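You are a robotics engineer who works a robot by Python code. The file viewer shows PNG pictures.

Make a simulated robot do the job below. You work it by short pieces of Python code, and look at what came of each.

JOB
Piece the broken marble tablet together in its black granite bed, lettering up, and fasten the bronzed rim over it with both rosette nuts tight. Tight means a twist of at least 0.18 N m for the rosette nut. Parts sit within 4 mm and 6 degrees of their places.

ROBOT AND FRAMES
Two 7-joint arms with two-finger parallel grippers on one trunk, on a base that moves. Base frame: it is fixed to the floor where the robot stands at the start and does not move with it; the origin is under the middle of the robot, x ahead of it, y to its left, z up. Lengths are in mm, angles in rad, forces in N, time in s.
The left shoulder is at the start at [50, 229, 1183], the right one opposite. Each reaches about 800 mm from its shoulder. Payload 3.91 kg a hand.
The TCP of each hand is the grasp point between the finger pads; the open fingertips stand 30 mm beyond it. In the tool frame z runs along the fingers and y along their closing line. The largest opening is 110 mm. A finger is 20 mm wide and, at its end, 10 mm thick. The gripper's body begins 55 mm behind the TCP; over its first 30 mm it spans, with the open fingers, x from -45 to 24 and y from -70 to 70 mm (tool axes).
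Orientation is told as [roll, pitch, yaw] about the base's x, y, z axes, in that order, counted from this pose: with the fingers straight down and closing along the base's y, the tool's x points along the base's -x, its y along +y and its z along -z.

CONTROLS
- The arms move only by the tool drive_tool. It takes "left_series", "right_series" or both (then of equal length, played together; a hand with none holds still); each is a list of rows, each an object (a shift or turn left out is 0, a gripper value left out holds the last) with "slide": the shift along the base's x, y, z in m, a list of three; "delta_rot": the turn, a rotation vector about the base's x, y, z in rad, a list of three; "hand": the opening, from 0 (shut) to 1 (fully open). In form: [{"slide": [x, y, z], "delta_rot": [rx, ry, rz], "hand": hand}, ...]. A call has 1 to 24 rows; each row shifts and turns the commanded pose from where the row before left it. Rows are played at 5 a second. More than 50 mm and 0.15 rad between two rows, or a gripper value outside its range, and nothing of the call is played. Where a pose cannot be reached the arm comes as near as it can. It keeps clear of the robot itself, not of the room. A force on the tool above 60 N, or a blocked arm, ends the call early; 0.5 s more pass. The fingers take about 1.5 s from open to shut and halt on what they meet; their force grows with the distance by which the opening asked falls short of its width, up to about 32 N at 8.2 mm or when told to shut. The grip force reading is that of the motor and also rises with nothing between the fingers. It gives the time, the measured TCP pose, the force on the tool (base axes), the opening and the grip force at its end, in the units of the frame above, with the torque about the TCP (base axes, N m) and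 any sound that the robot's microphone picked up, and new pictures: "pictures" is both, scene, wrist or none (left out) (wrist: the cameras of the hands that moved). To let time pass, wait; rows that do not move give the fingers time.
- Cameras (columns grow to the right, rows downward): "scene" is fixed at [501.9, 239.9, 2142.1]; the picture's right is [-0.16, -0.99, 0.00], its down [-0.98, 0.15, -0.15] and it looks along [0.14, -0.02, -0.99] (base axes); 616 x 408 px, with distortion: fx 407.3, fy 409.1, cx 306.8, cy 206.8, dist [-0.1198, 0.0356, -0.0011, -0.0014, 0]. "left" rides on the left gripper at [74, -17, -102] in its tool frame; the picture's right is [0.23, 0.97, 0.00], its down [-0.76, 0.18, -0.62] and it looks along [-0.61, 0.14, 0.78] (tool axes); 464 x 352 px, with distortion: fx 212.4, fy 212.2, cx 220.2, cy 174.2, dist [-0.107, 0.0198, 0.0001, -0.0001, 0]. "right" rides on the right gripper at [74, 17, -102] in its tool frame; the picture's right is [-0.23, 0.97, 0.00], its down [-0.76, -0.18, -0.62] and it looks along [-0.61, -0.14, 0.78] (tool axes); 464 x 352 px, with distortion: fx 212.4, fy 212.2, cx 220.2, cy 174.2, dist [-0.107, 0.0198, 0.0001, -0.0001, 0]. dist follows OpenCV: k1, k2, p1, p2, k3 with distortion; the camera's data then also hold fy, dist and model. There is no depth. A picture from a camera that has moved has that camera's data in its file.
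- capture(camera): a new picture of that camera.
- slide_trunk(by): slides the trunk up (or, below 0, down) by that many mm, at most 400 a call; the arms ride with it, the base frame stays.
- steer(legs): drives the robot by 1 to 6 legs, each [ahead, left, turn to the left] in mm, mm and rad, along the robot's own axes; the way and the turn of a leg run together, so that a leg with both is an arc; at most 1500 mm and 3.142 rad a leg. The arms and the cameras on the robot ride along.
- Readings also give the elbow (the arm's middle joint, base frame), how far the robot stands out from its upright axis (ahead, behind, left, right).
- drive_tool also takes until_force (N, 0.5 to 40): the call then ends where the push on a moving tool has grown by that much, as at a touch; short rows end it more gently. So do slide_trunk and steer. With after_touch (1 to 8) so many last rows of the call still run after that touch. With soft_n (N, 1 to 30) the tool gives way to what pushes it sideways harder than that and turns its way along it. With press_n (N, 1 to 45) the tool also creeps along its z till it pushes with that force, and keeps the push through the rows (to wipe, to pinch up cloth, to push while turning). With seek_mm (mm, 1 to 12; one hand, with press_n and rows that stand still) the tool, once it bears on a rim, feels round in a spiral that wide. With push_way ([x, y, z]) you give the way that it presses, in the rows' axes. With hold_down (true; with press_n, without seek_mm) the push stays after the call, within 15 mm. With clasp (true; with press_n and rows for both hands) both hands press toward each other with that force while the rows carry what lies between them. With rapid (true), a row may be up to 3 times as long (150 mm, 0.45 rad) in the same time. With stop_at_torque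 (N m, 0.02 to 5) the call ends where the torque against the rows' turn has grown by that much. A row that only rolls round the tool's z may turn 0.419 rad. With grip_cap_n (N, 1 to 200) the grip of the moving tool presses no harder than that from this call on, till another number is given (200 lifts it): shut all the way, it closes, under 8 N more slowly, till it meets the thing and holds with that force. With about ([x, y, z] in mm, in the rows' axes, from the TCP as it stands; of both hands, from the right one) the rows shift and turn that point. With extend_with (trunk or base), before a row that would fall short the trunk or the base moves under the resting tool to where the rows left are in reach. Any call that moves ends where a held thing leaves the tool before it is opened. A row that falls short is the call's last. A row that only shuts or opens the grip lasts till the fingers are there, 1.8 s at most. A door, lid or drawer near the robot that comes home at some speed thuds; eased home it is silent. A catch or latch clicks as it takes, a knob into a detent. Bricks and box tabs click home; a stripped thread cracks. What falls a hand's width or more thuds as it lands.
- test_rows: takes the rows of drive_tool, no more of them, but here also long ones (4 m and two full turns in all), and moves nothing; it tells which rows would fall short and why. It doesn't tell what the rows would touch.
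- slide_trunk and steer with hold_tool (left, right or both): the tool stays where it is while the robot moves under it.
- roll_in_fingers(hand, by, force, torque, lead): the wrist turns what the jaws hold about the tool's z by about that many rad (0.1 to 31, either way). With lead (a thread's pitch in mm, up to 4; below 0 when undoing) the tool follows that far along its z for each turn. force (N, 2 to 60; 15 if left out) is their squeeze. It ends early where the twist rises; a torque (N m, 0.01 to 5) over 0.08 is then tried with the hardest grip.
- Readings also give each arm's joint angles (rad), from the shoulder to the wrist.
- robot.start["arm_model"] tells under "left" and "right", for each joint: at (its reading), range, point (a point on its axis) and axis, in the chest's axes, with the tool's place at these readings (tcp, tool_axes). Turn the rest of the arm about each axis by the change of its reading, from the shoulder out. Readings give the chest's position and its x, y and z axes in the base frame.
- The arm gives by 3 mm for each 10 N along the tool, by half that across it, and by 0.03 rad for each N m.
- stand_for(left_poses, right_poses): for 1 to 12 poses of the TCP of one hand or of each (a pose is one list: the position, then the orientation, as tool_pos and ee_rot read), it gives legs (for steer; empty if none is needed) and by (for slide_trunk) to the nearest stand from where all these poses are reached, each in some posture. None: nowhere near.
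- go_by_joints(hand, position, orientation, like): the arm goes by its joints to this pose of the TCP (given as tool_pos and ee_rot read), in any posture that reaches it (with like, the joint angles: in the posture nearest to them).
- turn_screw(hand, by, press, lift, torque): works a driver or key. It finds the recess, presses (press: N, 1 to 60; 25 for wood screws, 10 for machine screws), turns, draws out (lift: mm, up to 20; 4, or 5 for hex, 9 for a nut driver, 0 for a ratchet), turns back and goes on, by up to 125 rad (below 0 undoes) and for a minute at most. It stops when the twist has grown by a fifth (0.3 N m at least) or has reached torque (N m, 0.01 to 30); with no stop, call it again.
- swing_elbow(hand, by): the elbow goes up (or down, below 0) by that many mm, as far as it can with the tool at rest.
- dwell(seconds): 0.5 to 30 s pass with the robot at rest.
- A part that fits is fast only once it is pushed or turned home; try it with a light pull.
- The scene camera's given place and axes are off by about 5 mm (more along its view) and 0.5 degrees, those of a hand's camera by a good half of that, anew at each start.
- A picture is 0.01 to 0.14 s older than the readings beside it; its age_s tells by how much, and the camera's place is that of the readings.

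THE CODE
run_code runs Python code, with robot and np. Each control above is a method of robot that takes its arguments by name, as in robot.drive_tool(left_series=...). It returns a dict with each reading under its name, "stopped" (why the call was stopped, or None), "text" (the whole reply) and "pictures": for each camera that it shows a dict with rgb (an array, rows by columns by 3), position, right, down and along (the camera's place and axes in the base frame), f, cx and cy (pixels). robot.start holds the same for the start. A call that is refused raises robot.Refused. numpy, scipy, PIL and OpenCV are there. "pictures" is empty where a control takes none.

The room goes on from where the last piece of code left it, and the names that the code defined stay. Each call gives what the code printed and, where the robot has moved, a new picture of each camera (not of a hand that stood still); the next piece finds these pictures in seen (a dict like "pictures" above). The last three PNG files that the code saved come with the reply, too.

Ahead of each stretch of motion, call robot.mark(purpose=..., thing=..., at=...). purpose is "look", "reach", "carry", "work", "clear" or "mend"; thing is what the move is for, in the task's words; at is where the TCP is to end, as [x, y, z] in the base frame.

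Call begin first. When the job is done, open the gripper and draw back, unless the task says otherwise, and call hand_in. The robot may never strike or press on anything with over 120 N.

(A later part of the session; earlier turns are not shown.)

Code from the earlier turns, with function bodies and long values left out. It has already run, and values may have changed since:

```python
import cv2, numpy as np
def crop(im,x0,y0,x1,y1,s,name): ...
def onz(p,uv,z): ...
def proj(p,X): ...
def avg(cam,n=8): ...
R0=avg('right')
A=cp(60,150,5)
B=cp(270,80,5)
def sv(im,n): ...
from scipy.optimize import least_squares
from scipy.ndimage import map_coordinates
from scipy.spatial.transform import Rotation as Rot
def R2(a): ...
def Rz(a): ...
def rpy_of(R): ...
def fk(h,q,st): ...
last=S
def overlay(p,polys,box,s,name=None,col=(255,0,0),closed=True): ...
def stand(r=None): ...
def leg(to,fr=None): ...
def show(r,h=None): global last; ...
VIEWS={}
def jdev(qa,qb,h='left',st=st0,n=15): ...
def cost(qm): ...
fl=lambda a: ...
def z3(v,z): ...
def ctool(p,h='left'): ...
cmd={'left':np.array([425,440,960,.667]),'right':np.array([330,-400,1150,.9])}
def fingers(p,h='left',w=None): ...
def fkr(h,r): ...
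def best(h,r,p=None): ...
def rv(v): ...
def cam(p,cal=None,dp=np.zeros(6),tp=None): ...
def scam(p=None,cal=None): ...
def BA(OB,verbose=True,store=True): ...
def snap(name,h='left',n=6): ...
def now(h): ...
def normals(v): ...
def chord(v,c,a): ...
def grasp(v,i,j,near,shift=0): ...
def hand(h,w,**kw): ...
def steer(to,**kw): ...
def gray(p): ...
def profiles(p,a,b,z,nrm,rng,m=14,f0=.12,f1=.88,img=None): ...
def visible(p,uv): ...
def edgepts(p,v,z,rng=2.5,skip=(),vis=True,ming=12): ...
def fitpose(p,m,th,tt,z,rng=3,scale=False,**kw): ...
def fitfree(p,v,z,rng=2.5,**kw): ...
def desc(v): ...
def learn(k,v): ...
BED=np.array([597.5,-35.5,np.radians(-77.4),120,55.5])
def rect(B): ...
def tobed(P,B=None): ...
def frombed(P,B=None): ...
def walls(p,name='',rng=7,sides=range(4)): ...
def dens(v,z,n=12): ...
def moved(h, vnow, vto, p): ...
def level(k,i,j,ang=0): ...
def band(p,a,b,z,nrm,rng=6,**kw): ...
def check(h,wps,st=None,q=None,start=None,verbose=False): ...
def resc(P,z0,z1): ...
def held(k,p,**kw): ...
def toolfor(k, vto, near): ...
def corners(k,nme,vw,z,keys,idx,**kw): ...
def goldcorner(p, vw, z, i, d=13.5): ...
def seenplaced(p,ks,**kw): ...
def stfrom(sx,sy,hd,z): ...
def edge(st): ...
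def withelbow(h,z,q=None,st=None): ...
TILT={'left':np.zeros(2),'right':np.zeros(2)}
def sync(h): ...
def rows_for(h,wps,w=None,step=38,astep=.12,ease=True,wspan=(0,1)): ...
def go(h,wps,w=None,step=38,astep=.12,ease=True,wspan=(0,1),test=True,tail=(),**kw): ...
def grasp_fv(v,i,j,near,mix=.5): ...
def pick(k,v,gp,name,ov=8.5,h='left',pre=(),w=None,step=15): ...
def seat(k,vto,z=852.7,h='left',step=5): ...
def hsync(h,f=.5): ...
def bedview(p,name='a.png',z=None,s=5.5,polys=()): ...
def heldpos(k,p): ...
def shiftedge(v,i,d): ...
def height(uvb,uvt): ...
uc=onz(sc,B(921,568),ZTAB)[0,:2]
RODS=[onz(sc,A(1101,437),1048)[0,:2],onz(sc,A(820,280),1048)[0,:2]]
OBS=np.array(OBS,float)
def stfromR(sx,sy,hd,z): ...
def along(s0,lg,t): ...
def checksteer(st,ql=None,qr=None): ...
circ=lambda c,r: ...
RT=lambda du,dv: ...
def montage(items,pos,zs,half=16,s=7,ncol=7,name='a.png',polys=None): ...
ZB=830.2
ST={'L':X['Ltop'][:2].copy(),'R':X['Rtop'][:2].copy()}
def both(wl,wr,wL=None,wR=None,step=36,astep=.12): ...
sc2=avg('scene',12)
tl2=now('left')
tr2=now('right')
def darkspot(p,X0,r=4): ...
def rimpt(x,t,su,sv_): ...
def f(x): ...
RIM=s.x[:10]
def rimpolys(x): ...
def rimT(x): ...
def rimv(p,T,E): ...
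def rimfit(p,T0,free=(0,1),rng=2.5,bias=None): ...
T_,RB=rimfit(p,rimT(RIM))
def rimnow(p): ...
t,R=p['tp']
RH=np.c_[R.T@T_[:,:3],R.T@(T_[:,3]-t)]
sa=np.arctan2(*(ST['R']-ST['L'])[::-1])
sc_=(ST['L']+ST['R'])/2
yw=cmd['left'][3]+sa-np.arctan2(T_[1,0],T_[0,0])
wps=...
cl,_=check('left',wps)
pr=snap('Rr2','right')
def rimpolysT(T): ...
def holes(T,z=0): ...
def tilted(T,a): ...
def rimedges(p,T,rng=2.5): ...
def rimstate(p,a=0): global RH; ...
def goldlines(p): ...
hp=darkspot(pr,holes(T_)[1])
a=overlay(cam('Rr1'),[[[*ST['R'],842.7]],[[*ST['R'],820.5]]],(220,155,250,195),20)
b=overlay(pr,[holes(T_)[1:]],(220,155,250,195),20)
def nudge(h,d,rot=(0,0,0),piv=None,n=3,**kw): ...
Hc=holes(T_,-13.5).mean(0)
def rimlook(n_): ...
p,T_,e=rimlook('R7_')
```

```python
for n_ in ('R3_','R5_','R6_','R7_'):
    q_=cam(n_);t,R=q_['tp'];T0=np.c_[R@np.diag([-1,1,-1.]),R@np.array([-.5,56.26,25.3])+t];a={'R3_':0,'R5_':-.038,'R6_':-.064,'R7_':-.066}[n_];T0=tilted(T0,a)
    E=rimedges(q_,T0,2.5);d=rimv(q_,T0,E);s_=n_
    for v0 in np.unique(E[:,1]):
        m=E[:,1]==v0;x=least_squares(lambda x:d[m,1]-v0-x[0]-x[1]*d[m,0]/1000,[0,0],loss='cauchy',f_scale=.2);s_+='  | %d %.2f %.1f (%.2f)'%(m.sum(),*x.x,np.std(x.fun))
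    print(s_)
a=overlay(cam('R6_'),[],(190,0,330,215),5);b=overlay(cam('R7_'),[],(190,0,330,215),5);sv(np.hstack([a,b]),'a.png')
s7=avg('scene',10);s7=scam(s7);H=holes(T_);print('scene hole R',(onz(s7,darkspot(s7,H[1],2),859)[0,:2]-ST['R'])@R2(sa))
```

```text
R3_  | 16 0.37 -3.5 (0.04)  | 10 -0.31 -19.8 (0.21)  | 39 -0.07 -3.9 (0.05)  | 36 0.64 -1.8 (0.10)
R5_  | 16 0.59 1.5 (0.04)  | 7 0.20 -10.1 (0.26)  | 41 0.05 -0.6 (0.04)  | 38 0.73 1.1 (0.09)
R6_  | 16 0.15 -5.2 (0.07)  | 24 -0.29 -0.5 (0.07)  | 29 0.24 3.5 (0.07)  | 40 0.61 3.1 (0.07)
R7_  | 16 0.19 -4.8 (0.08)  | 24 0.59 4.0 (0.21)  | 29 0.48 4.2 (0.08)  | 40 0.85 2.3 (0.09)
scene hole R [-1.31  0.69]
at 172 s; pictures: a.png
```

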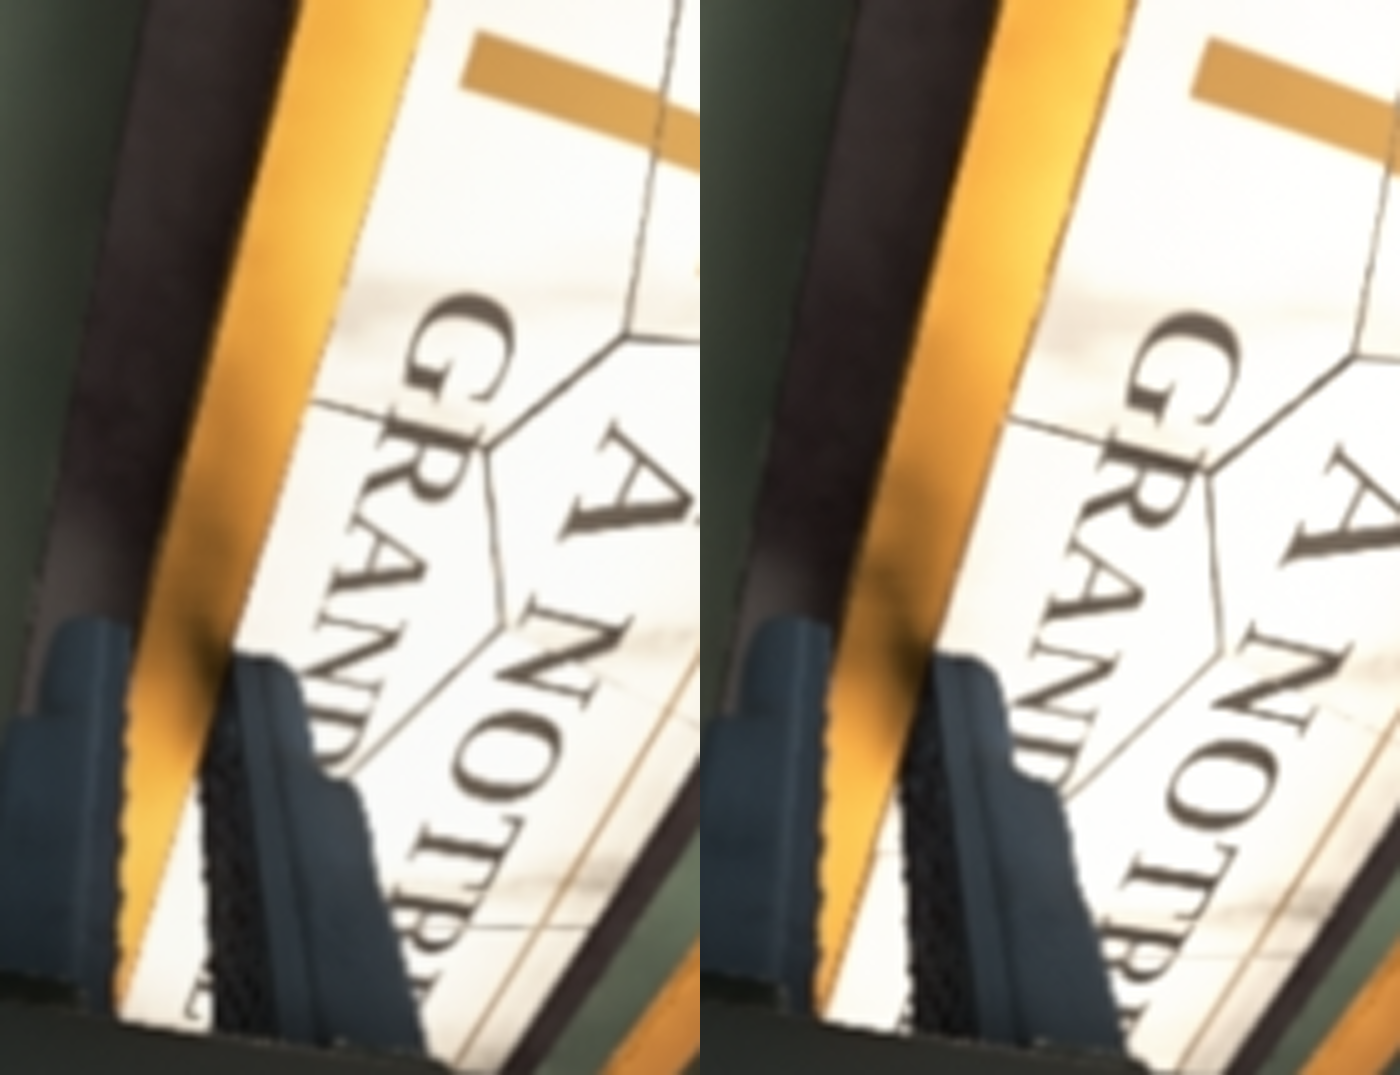

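```python
RH=tilted(np.c_[np.diag([-1,1,-1.]),[-.5,56.26,25.3]],-.064)
def rimerr(p):
    T=rimnow(p);e=Rot.from_matrix(Rz(sa)@T[:,:3].T).as_rotvec();H=holes(T,-13.5)
    print('rot needed',e*1000,'hole bottoms - studs',((H[:,:2]-[ST['L'],ST['R']])@R2(sa)).ravel(),H[:,2]);return T,e
T_,e=rimerr(p)
nudge('left',[*(R2(sa)@[.8,.1]),-8],n=5,until_force=3)
p=snap('R8_');T_,e=rimerr(p);goldlines(p);pr=snap('Rr8','right');overlay(pr,[],(200,100,330,215),8,'b.png');
```

```text
rot needed [-4.86 -0.15 -2.1 ] hole bottoms - studs [-0.03 -0.37  0.75  0.21] [846.94 845.63]
t 173.1 stopped None stand [  99.6    56.8    -0.26 1186.9 ]
left [539.1, -50.9, 878.0] [0.068, 0.0, -1.345] F [1.1, -0.4, -3.0] T [-0.02, 0.16, -0.21] w 12.9 g 32.0
   q [1.473, 0.227, -1.827, 1.531, 1.412, -1.309, 0.269] elbow [514.2, 234.3, 1154.7] (85, 'up', 'rod')
rot needed [-2.37  4.95 -3.18] hole bottoms - studs [ 0.41 -1.12  1.18 -0.24] [839.28 838.95]
gold line v, slope [44.15  5.65]
at 173 s; pictures: scene, left, b.png
```

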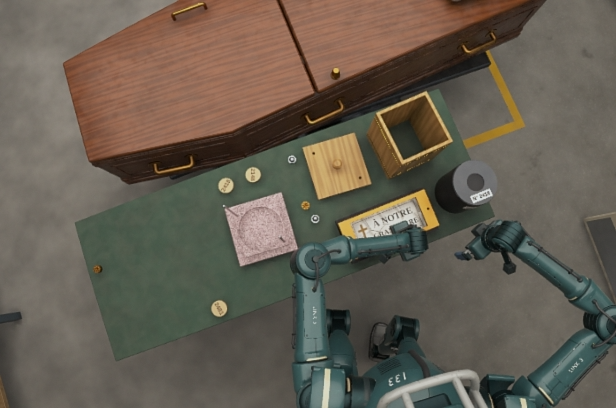

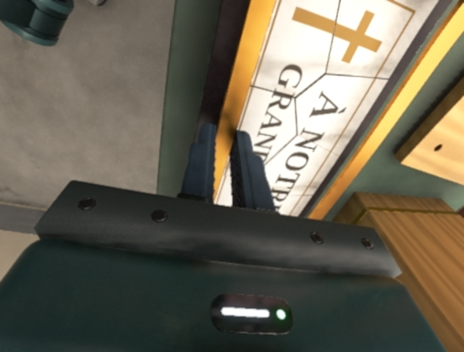

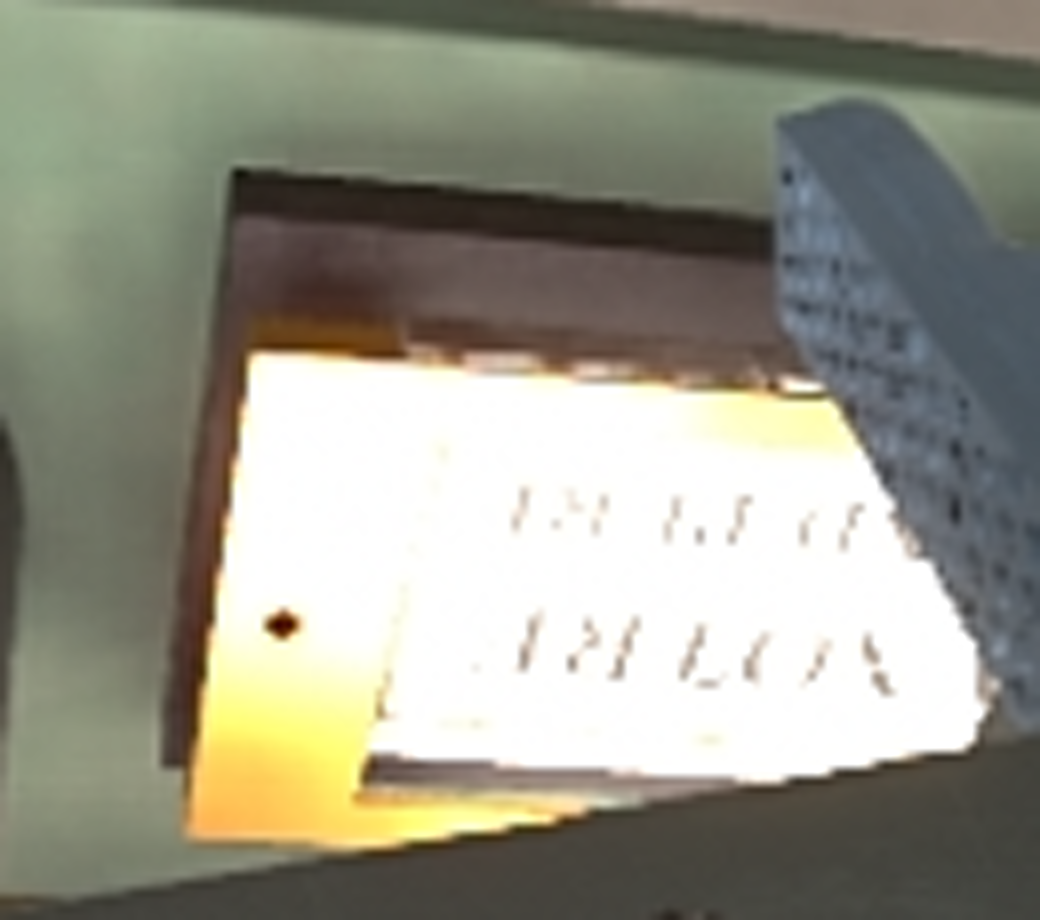

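```python
nudge('left',[*(R2(sa)@[-.3,1.0]),-15],[0,0,-.003],n=6,until_force=6)
p=snap('R9_');T_,e=rimerr(p);pr=snap('Rr9','right');overlay(pr,[],(200,100,330,215),8,'b.png');crop(avg('scene')['rgb'],325,175,450,275,9,'a.png')
```

```text
t 174.7 stopped None stand [  99.3    56.8    -0.26 1186.9 ]
left [541.1, -50.7, 861.2] [0.07, -0.001, -1.343] F [0.1, 0.2, -2.8] T [-0.02, 0.24, -0.09] w 12.9 g 31.7
   q [1.442, 0.22, -1.84, 1.506, 1.389, -1.285, 0.264] elbow [515.5, 231.8, 1146.1] (80, 'up', 'rod')
rot needed [-0.44  5.89 -5.57] hole bottoms - studs [ 0.68 -0.22  1.45  1.32] [822.48 822.72]
at 175 s; pictures: scene, left, b.png, a.png
```

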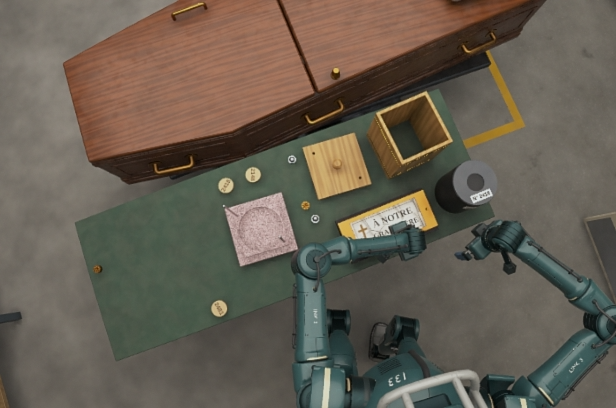

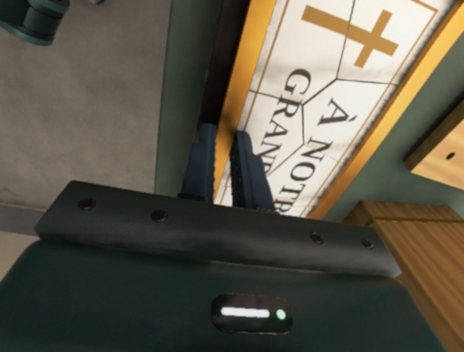

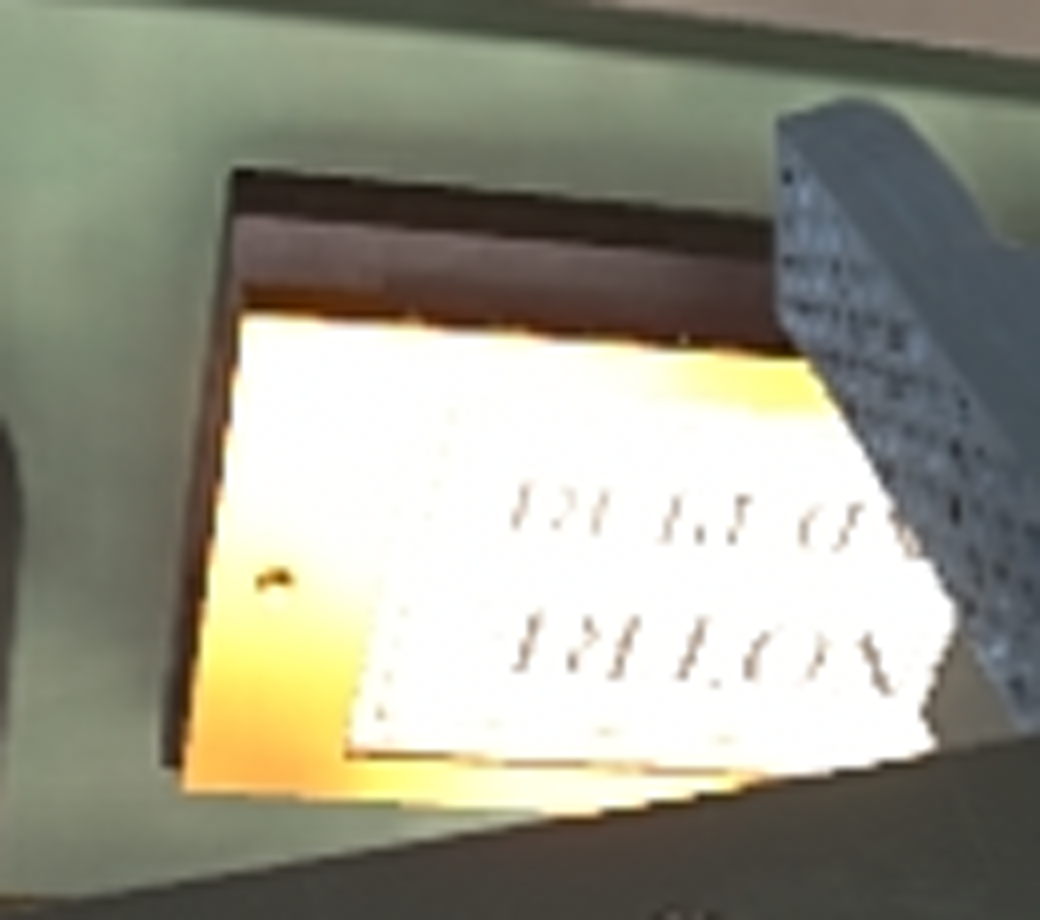

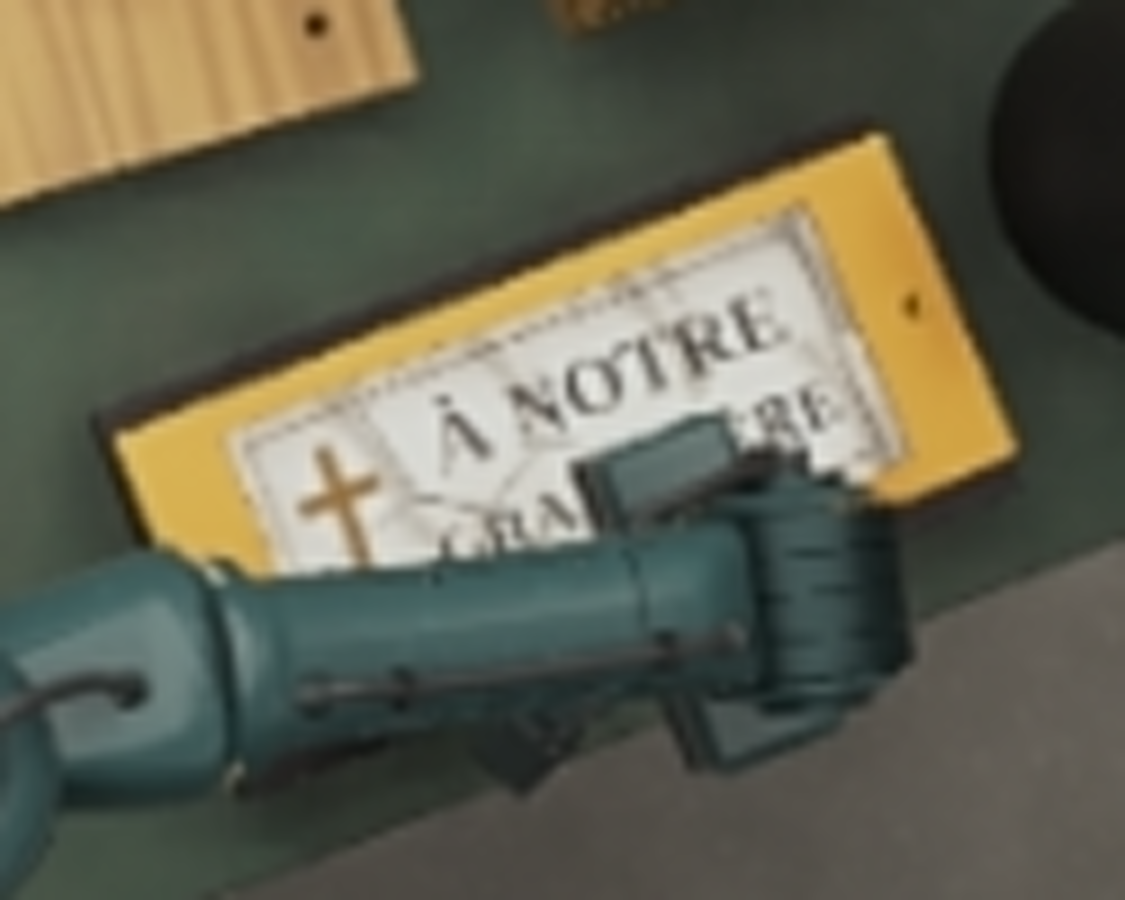

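```python
nudge('left',[0,0,-1.5],n=2,until_force=5)
robot.mark(purpose='clear',thing='bronzed rim',at=[520,60,930])
hand('left',26);sync('left')
go('left',[cmd['left']+[-2,0,25,0],[520,60,930,-1.3]],step=28,w=44,wspan=(.3,1));p=snap('R10_');pr=snap('Rr10','right')
Tn=np.c_[Rz(sa),[*sc_,834]]
overlay(p,rimpolysT(Tn)+[[[*ST[k],842.7]] for k in 'LR'],(100,0,464,260),4.3,'a.png');crop(avg('scene')['rgb'],290,150,500,275,7,'b.png')
sc=scam();NUT={1:onz(sc,A(184,596),816)[0,:2],2:onz(sc,B(178,627),816)[0,:2]};print(NUT)
org=montage([(1,'P1'),(2,'E5'),(2,'D4'),(2,'R0')],NUT,(800,816),half=20,s=9,ncol=4,name='c.png')
```

```text
t 175.3 stopped None stand [  99.1    57.     -0.26 1186.9 ]
left [540.9, -50.7, 861.1] [0.072, -0.001, -1.343] F [0.5, 0.8, -0.4] T [-0.02, 0.15, -0.03] w 12.9 g 31.7
   q [1.442, 0.218, -1.841, 1.506, 1.388, -1.285, 0.265] elbow [515.5, 231.8, 1146.1] (80, 'up', 'rod')
t 175.9 stopped None stand [  98.3    56.5    -0.26 1187.5 ]
left [540.6, -50.9, 860.7] [0.072, -0.003, -1.345] F [-0.6, -1.6, 2.5] T [-0.02, -0.06, -0.03] w 26.8 g 0.0
   q [1.442, 0.22, -1.841, 1.506, 1.386, -1.283, 0.265] elbow [514.4, 231.8, 1139.4] (81, 'up', 'rod')
t 178.0 stopped None stand [  98.1    56.7    -0.26 1184.3 ]
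left [518.9, 59.9, 929.9] [0.001, 0.005, -1.307] F [0.2, -1.6, 0.0] T [0.0, 0.01, -0.02] w 43.9 g 0.2
   q [1.593, 0.614, -1.813, 1.934, 1.504, -1.356, 0.283] elbow [505.5, 351.1, 1184.4] (92, 'fore', 'rod')
   rows 8 cmd [520.   60.  930.   -1.3] est [518.94  60.31 929.05] [    2.31     4.62 -1306.91]
{1: array([593.06, 936.67]), 2: array([702.17, 219.62])}
Traceback (most recent call last):
  File "code90", line 9, in <module>
    org=montage([(1,'P1'),(2,'E5'),(2,'D4'),(2,'R0')],NUT,(800,816),half=20,s=9,ncol=4,name='c.png')
  File "code76", line 8, in montage
    t=overlay(p,[] if polys is None else polys(k),(x0,y0,x0+2*half,y0+2*half),s);cv2.putText(t,k+' '+n_,(3,14),0,.5,(0,255,255),1);tiles.append(t)
                                                                                               ~^~~~
TypeError: unsupported operand type(s) for +: 'int' and 'str'
at 178 s; pictures: scene, left, a.png, b.png
```

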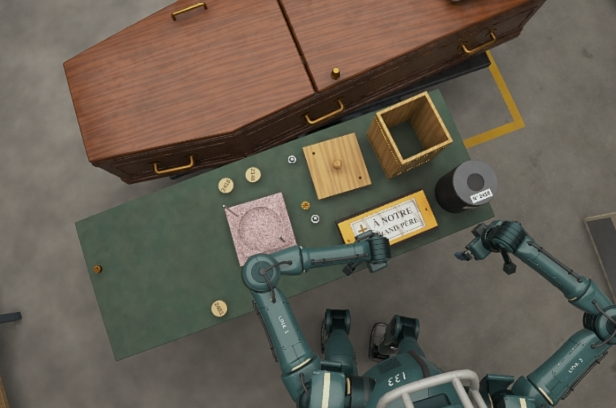

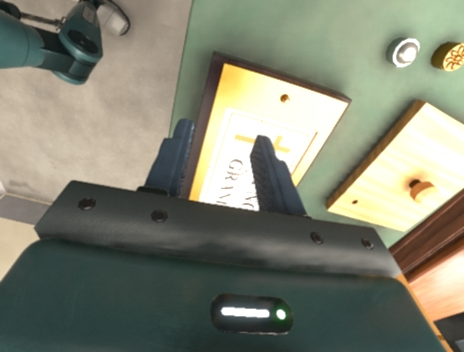

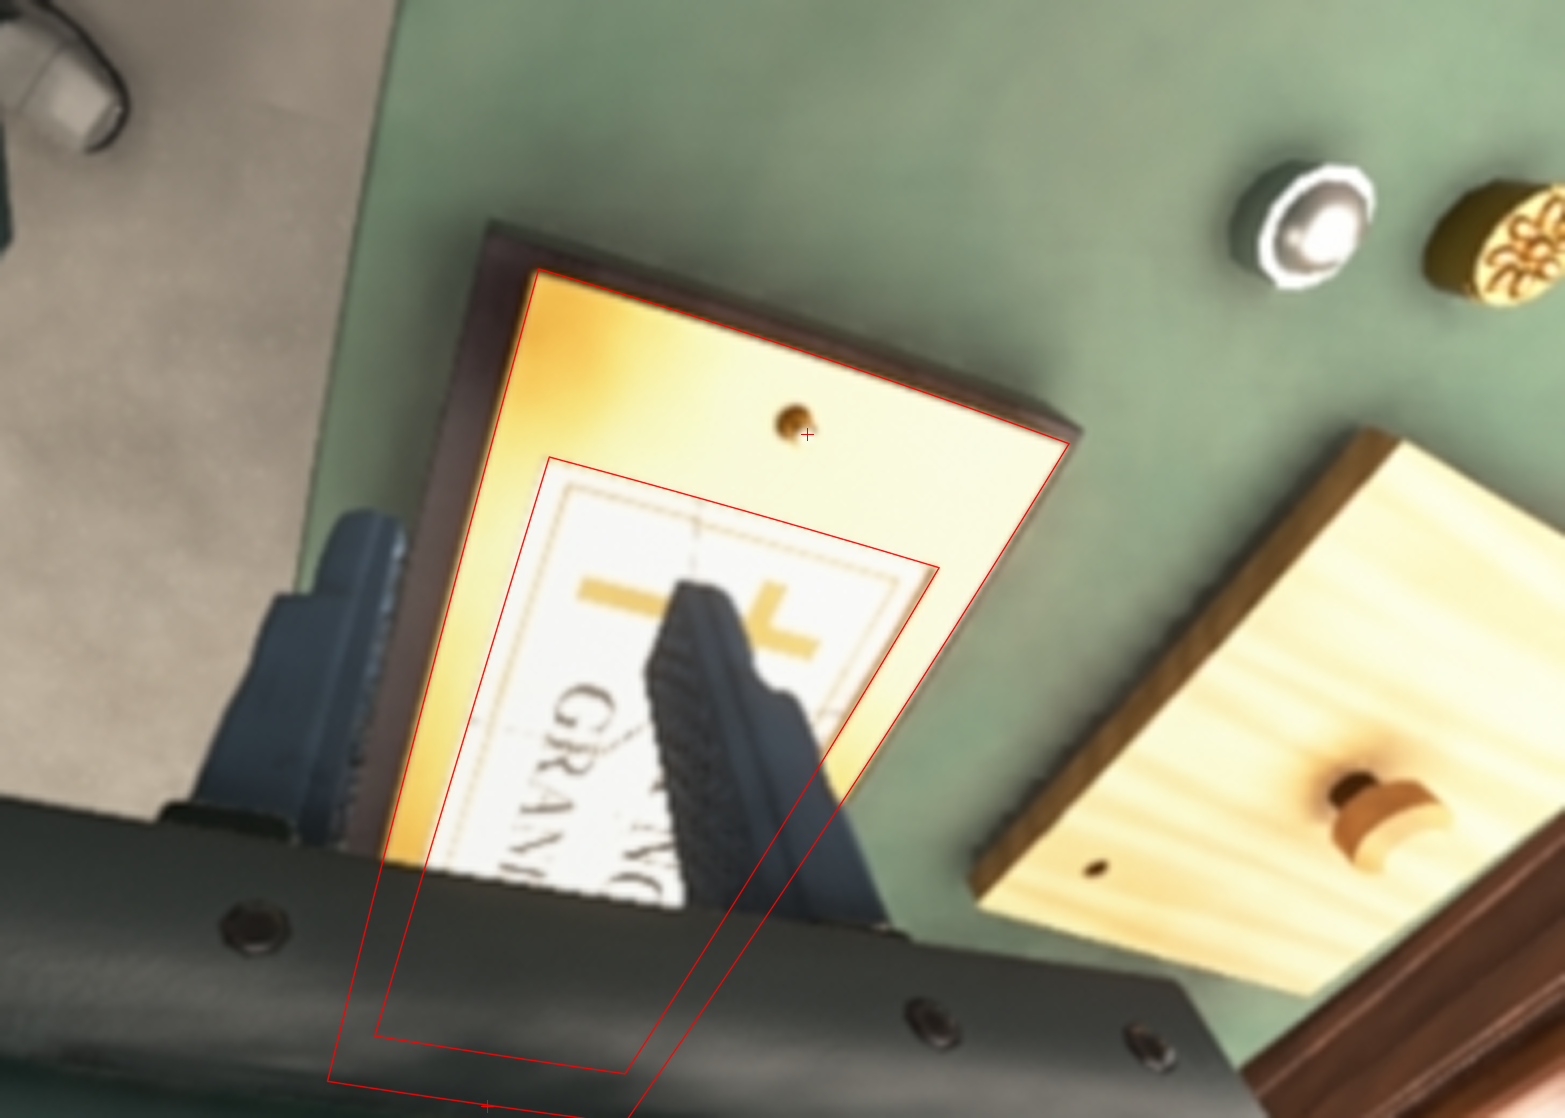

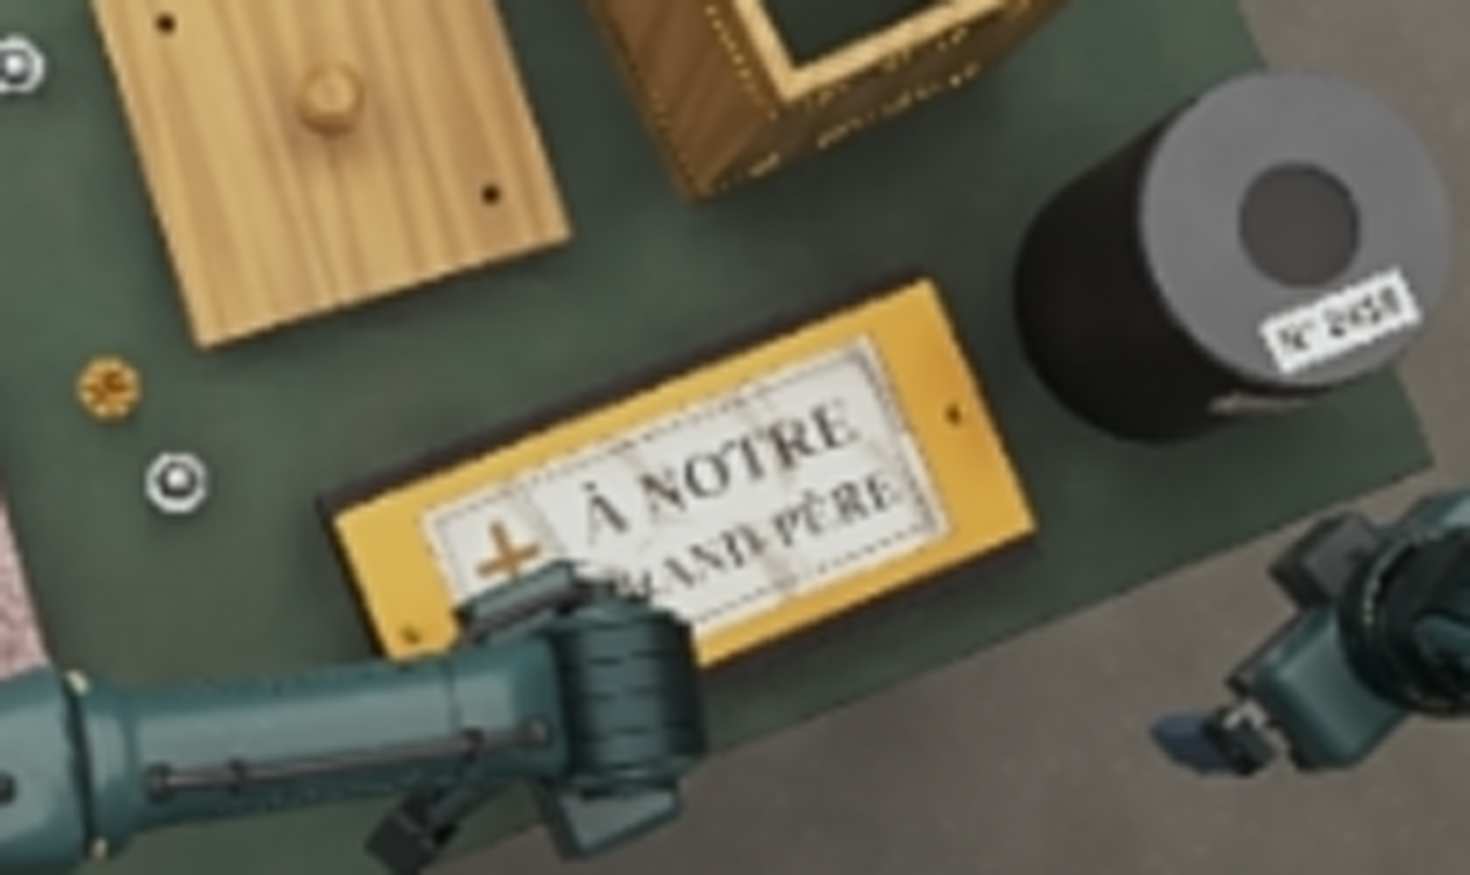

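```python
NUT={'1':NUT[1],'2':NUT[2]}
org=montage([('1','P1'),('2','E5'),('2','R10_'),('2','D4')],NUT,(800,816),half=20,s=9,ncol=4,name='c.png',polys=lambda k:[z3(circ(NUT[k],14),z) for z in (798,814)])
def boxlines(tp,lo,hi):
    t,R=tp;out=[]
    for z in (lo[2],hi[2]): out.append(np.array([[lo[0],lo[1],z],[hi[0],lo[1],z],[hi[0],hi[1],z],[lo[0],hi[1],z]])@R.T+t)
    return out
s10=scam(avg('scene',12));tr=now('right')
bl=lambda tp:boxlines(tp,(-24,-70,-85),(24,70,-55))+boxlines(tp,(-45,-16,-85),(-24,16,-55))
a=overlay(s10,bl(tr),(445,210,535,285),9);b=overlay(scam(),bl(R0['tp']),(370,290,460,365),9);c_=overlay(scam(sc2),bl(tl2),(195,280,285,355),9);d=overlay(scam(sc2),bl(tr2),(395,235,485,310),9)
sv(np.vstack([np.hstack([a,b]),np.hstack([c_,d])]),'a.png')
tiles=[]
for n_,bx_ in (('Rr10',(90,110,230,230)),('D6',(0,100,140,220)),('P6',(0,90,140,210)),('D0',(215,35,355,155))):
    tiles.append(overlay(cam(n_),[z3(circ(uc,65),z) for z in (798,850,900,973)],bx_,5.5))
sv(np.vstack([np.hstack(tiles[:2]),np.hstack(tiles[2:])]),'b.png')
```

```text
at 178 s; pictures: c.png, a.png, b.png
```

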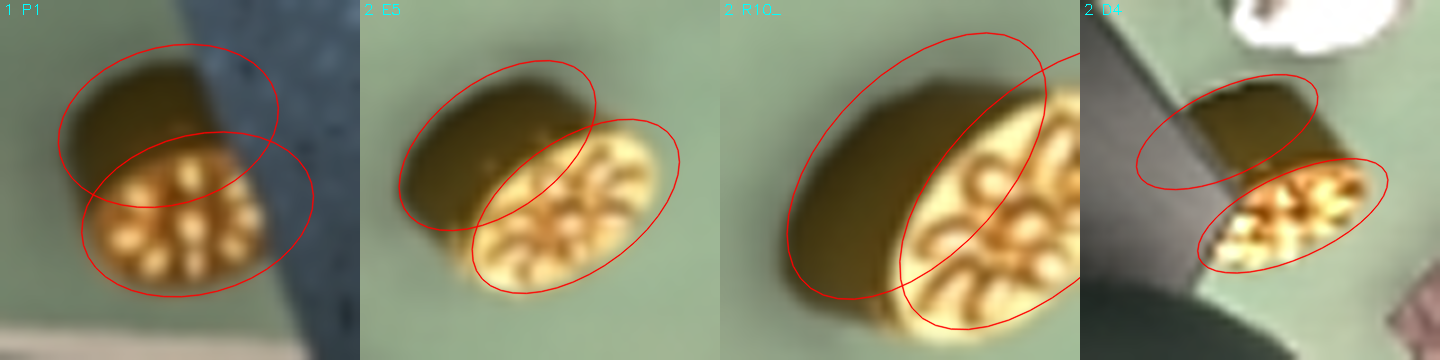

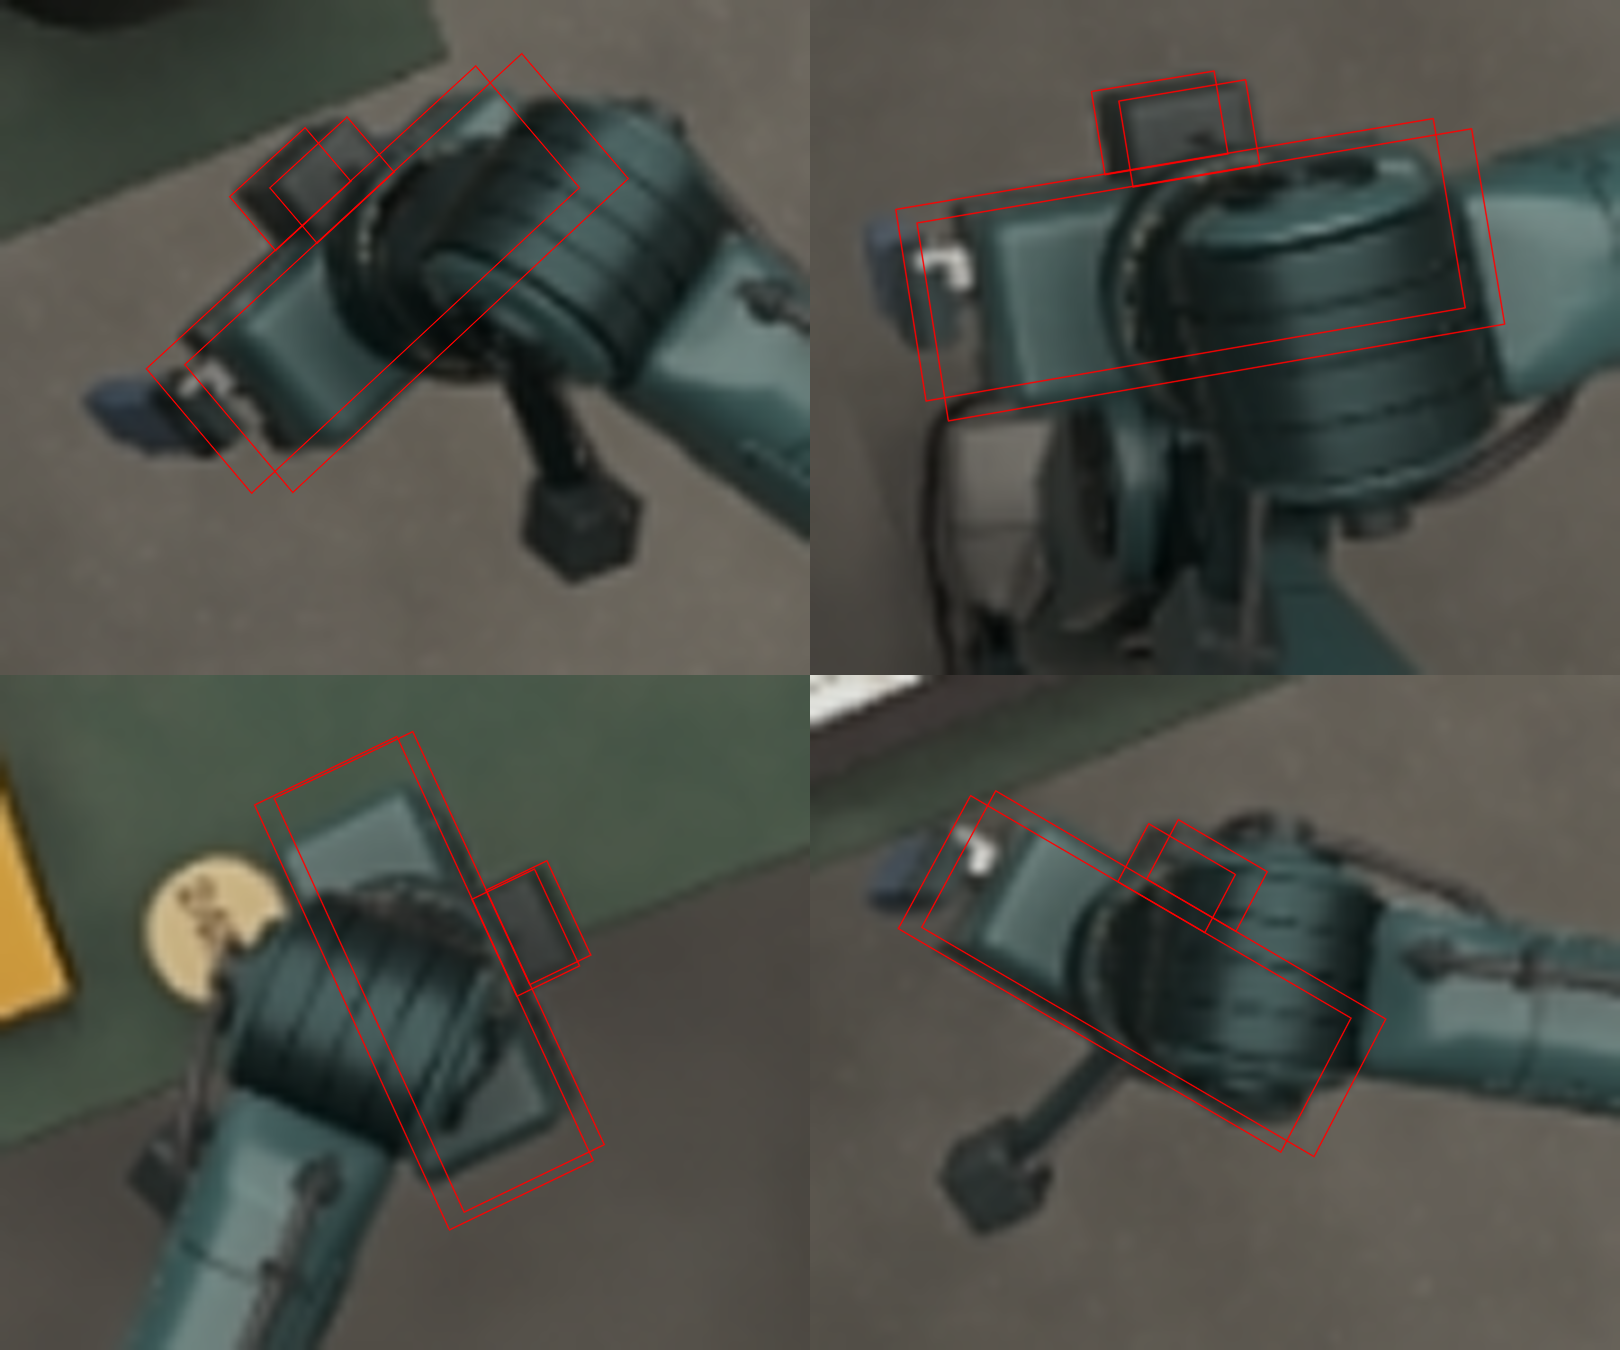

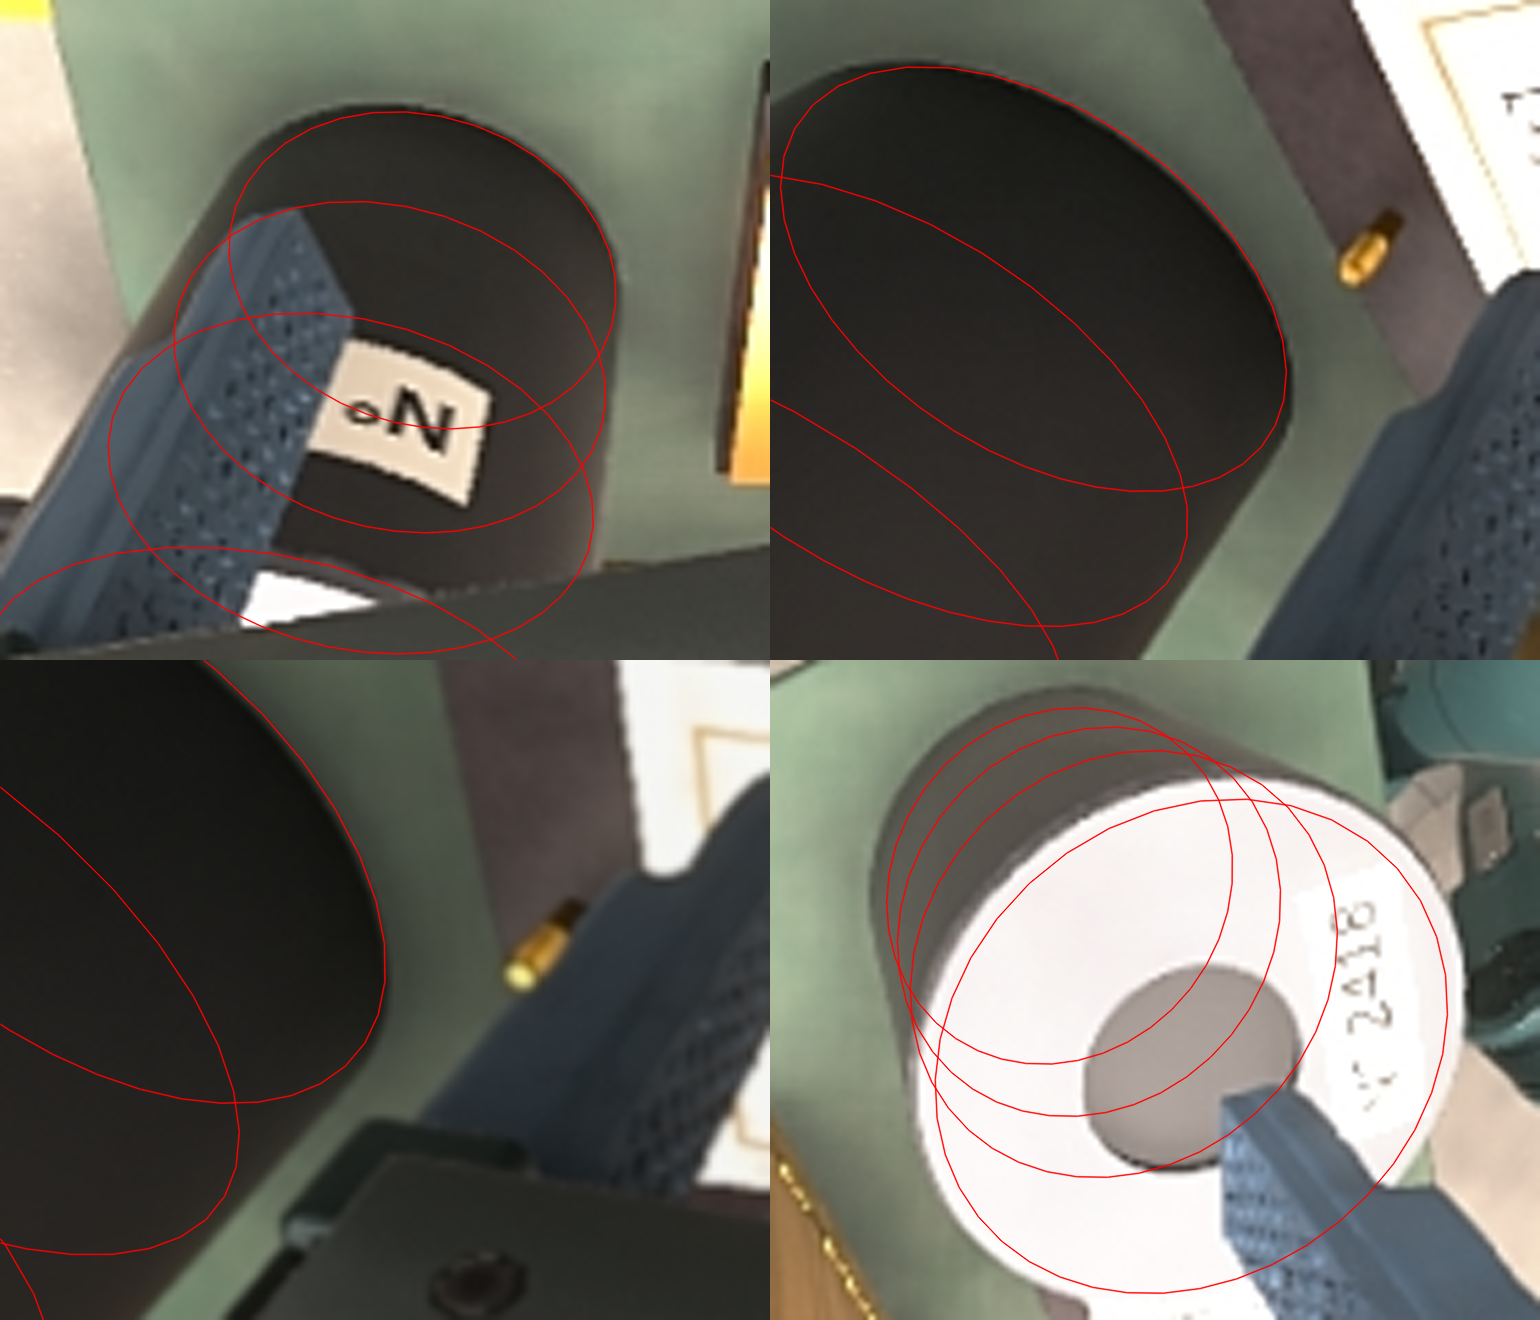

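```python
print(cmd, stand())
print(OBS)
r=robot.capture(camera='scene')
from PIL import Image
Image.fromarray(r['pictures']['scene']['rgb']).resize((1232,816),Image.LANCZOS).save('s.png')
```

```text
{'left': array([520. ,  60. , 930. ,  -1.3]), 'right': array([ 498.  , -240.  , 1015.  ,    0.55])} [  98.1    56.7    -0.26 1184.3 ]
[[ 591.59  303.27  820.  ]
 [ 591.59  303.27  830.  ]
 [ 591.59  303.27  840.  ]
 ...
 [ 735.98 -286.5   962.67]
 [ 735.98 -286.5   983.  ]
 [ 699.98 -286.39  985.  ]]
at 178 s; pictures: s.png
```

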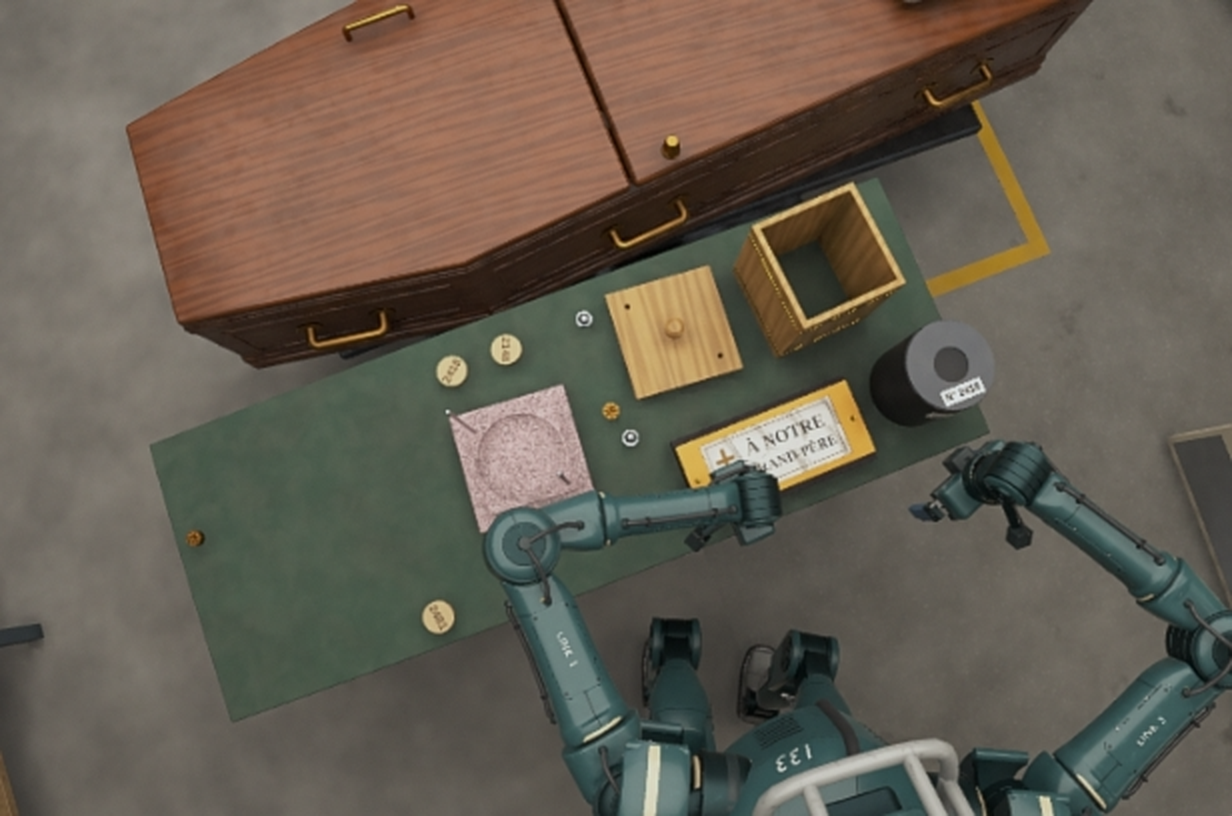

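```python
st2=np.array([185,280,0,1184.])
c,ql=check('left',[[455,200,925,-0.7],[445,340,925,-0.1]])
print(checksteer(st2,ql))
pl,Rl,_=fk('left',ql,st2);yl=rpy_of(Rl)[2];print(pl,yl)
c,ql2=check('left',[[594,937,880,0.6],[594,937,832,0.6]],st2,ql,[*pl,yl])
c,ql3=check('left',[[570,880,900,0.6],[465,450,905,0.6],[465,250,905,0.6],[567,96,905,.6],[567,96,868,.6]],st2,ql2,[594,937,832,.6])
qr=np.array(last['right_joint angles']);pr,Rr,_=fk('right',qr,st2);yr=rpy_of(Rr)[2];print(pr,yr)
c,qr2=check('right',[[701,219,890,0.7],[701,219,832,0.7]],st2,qr,[*pr,yr])
c,qr3=check('right',[[701,219,890,0.7],[620,-100,905,-1.0],[628,-171,905,-1.22]],st2,qr2,[701,219,832,.7])
print(last['text'])
```

```text
worst (64, 'hand', 'rod', array([449.1, 255.1, 925. ,  -0.5])) ikerr 0.1 margin 0.09 end q [ 1.6   1.71 -1.89  2.39  1.35 -1.38  0.87] elbow [ 261.85  570.29 1177.06]
[98.1  56.7  -0.26] 361 [445. 340. 925.] (91, 'wr', 'rod') [ 499. -240. 1015.] (35, 'hand', 'urn')
[112.14  83.26  -0.23] 342 [450. 378. 925.] (97, 'hand', 'rod') [ 523. -200. 1015.] (25, 'hand', 'urn')
[125.29 110.26  -0.2 ] 324 [453. 416. 925.] (98, 'hand', 'rod') [ 545. -159. 1015.] (40, 'hand', 'urn')
[137.55 137.68  -0.16] 306 [455. 454. 925.] (115, 'hand', 'rod') [ 566. -118. 1015.] (61, 'hand', 'urn')
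[148.9  165.49  -0.13] 289 [456. 492. 925.] (142, 'hand', 'rod') [ 585.  -76. 1015.] (84, 'hand', 'urn')
[159.33 193.66  -0.1 ] 274 [455. 530. 925.] (175, 'hand', 'rod') [ 603.  -33. 1015.] (75, 'hand', 'box')
[168.83 222.15  -0.07] 258 [453. 568. 925.] (196, 'hand', 'rod') [ 620.   10. 1015.] (82, 'hand', 'box')
[177.39 250.94  -0.03] 244 [451. 606. 925.] (211, 'hand', 'rod') [ 635.   54. 1015.] (103, 'hand', 'box')
[185. 280.   0.] 231 [446. 644. 925.] (233, 'hand', 'rod') [ 649.   98. 1015.] (124, 'hand', 'box')
25
[446.32 643.74 924.7 ] 0.16300116020920996
worst (233, 'hand', 'rod', array([446.3, 643.7, 924.7,   0.2])) ikerr 0.2 margin 0.12 end q [ 1.31  1.19 -1.88  0.76  1.93 -1.13  0.1 ] elbow [ 361.98  789.68 1144.15]
worst (21, 'fore', 'rod', array([567. ,  96. , 868. ,   0.6])) ikerr 0.2 margin 0.06 end q [ 1.31 -0.34 -1.7   1.07  1.37 -1.42  2.04] elbow [ 510.34  387.14 1107.66]
[ 649.26   97.89 1014.36] 0.8116317204963281
worst (60, 'hand', 'rod', array([701. , 219. , 869.8,   0.7])) ikerr 0.1 margin 0.55 end q [ 1.44  0.24 -1.91  1.23  1.57 -1.18  0.31] elbow [ 536.92   -5.07 1137.05]
worst (1, 'wr', 'urn', array([ 628. , -171. ,  905. ,   -1.2])) ikerr 0.1 margin 0.58 end q [ 1.67  1.25 -1.98  1.57  1.6  -1.26  1.53] elbow [ 349.81 -237.63 1187.43]
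t: 178.0
left_tool_pos: [518.9, 59.9, 929.9]
left_ee_rot: [0.001, 0.005, -1.307]
left_contact_force: [0.2, -1.6, 0.0]
left_ft_torque: [0.0, 0.01, -0.02]
left_grip_width: 43.9
left_grasp_force: 0.2
left_joint angles: [1.593, 0.614, -1.813, 1.934, 1.504, -1.356, 0.283]
left_elbow: [505.5, 351.1, 1184.4]
right_tool_pos: [497.3, -240.7, 1015.4]
right_ee_rot: [-0.001, -0.002, 0.545]
right_contact_force: [-0.2, -0.1, -0.1]
right_ft_torque: [-0.04, 0.0, 0.02]
right_grip_width: 109.9
right_grasp_force: 0.0
right_joint angles: [1.801, 0.74, -1.808, 1.772, 1.721, -1.456, 0.192]
right_elbow: [264.1, -424.0, 1234.3]
left joints allow a turn about the tool's z of: [3.142, -2.618]
trunk travel left (down, up): [-405.0, 98.0]
robot x, y, heading: [95.7, 58.2, -0.263]
stands out: [523.0, 295.0, 456.0, 491.0]
chest position: [98.1, 56.7, 1184.3]
chest axes: [[0.9649, -0.2624, 0.0], [0.2624, 0.9649, 0.0], [0.0, 0.0, 1.0]]
at 178 s; pictures: none, as the robot has not moved
```

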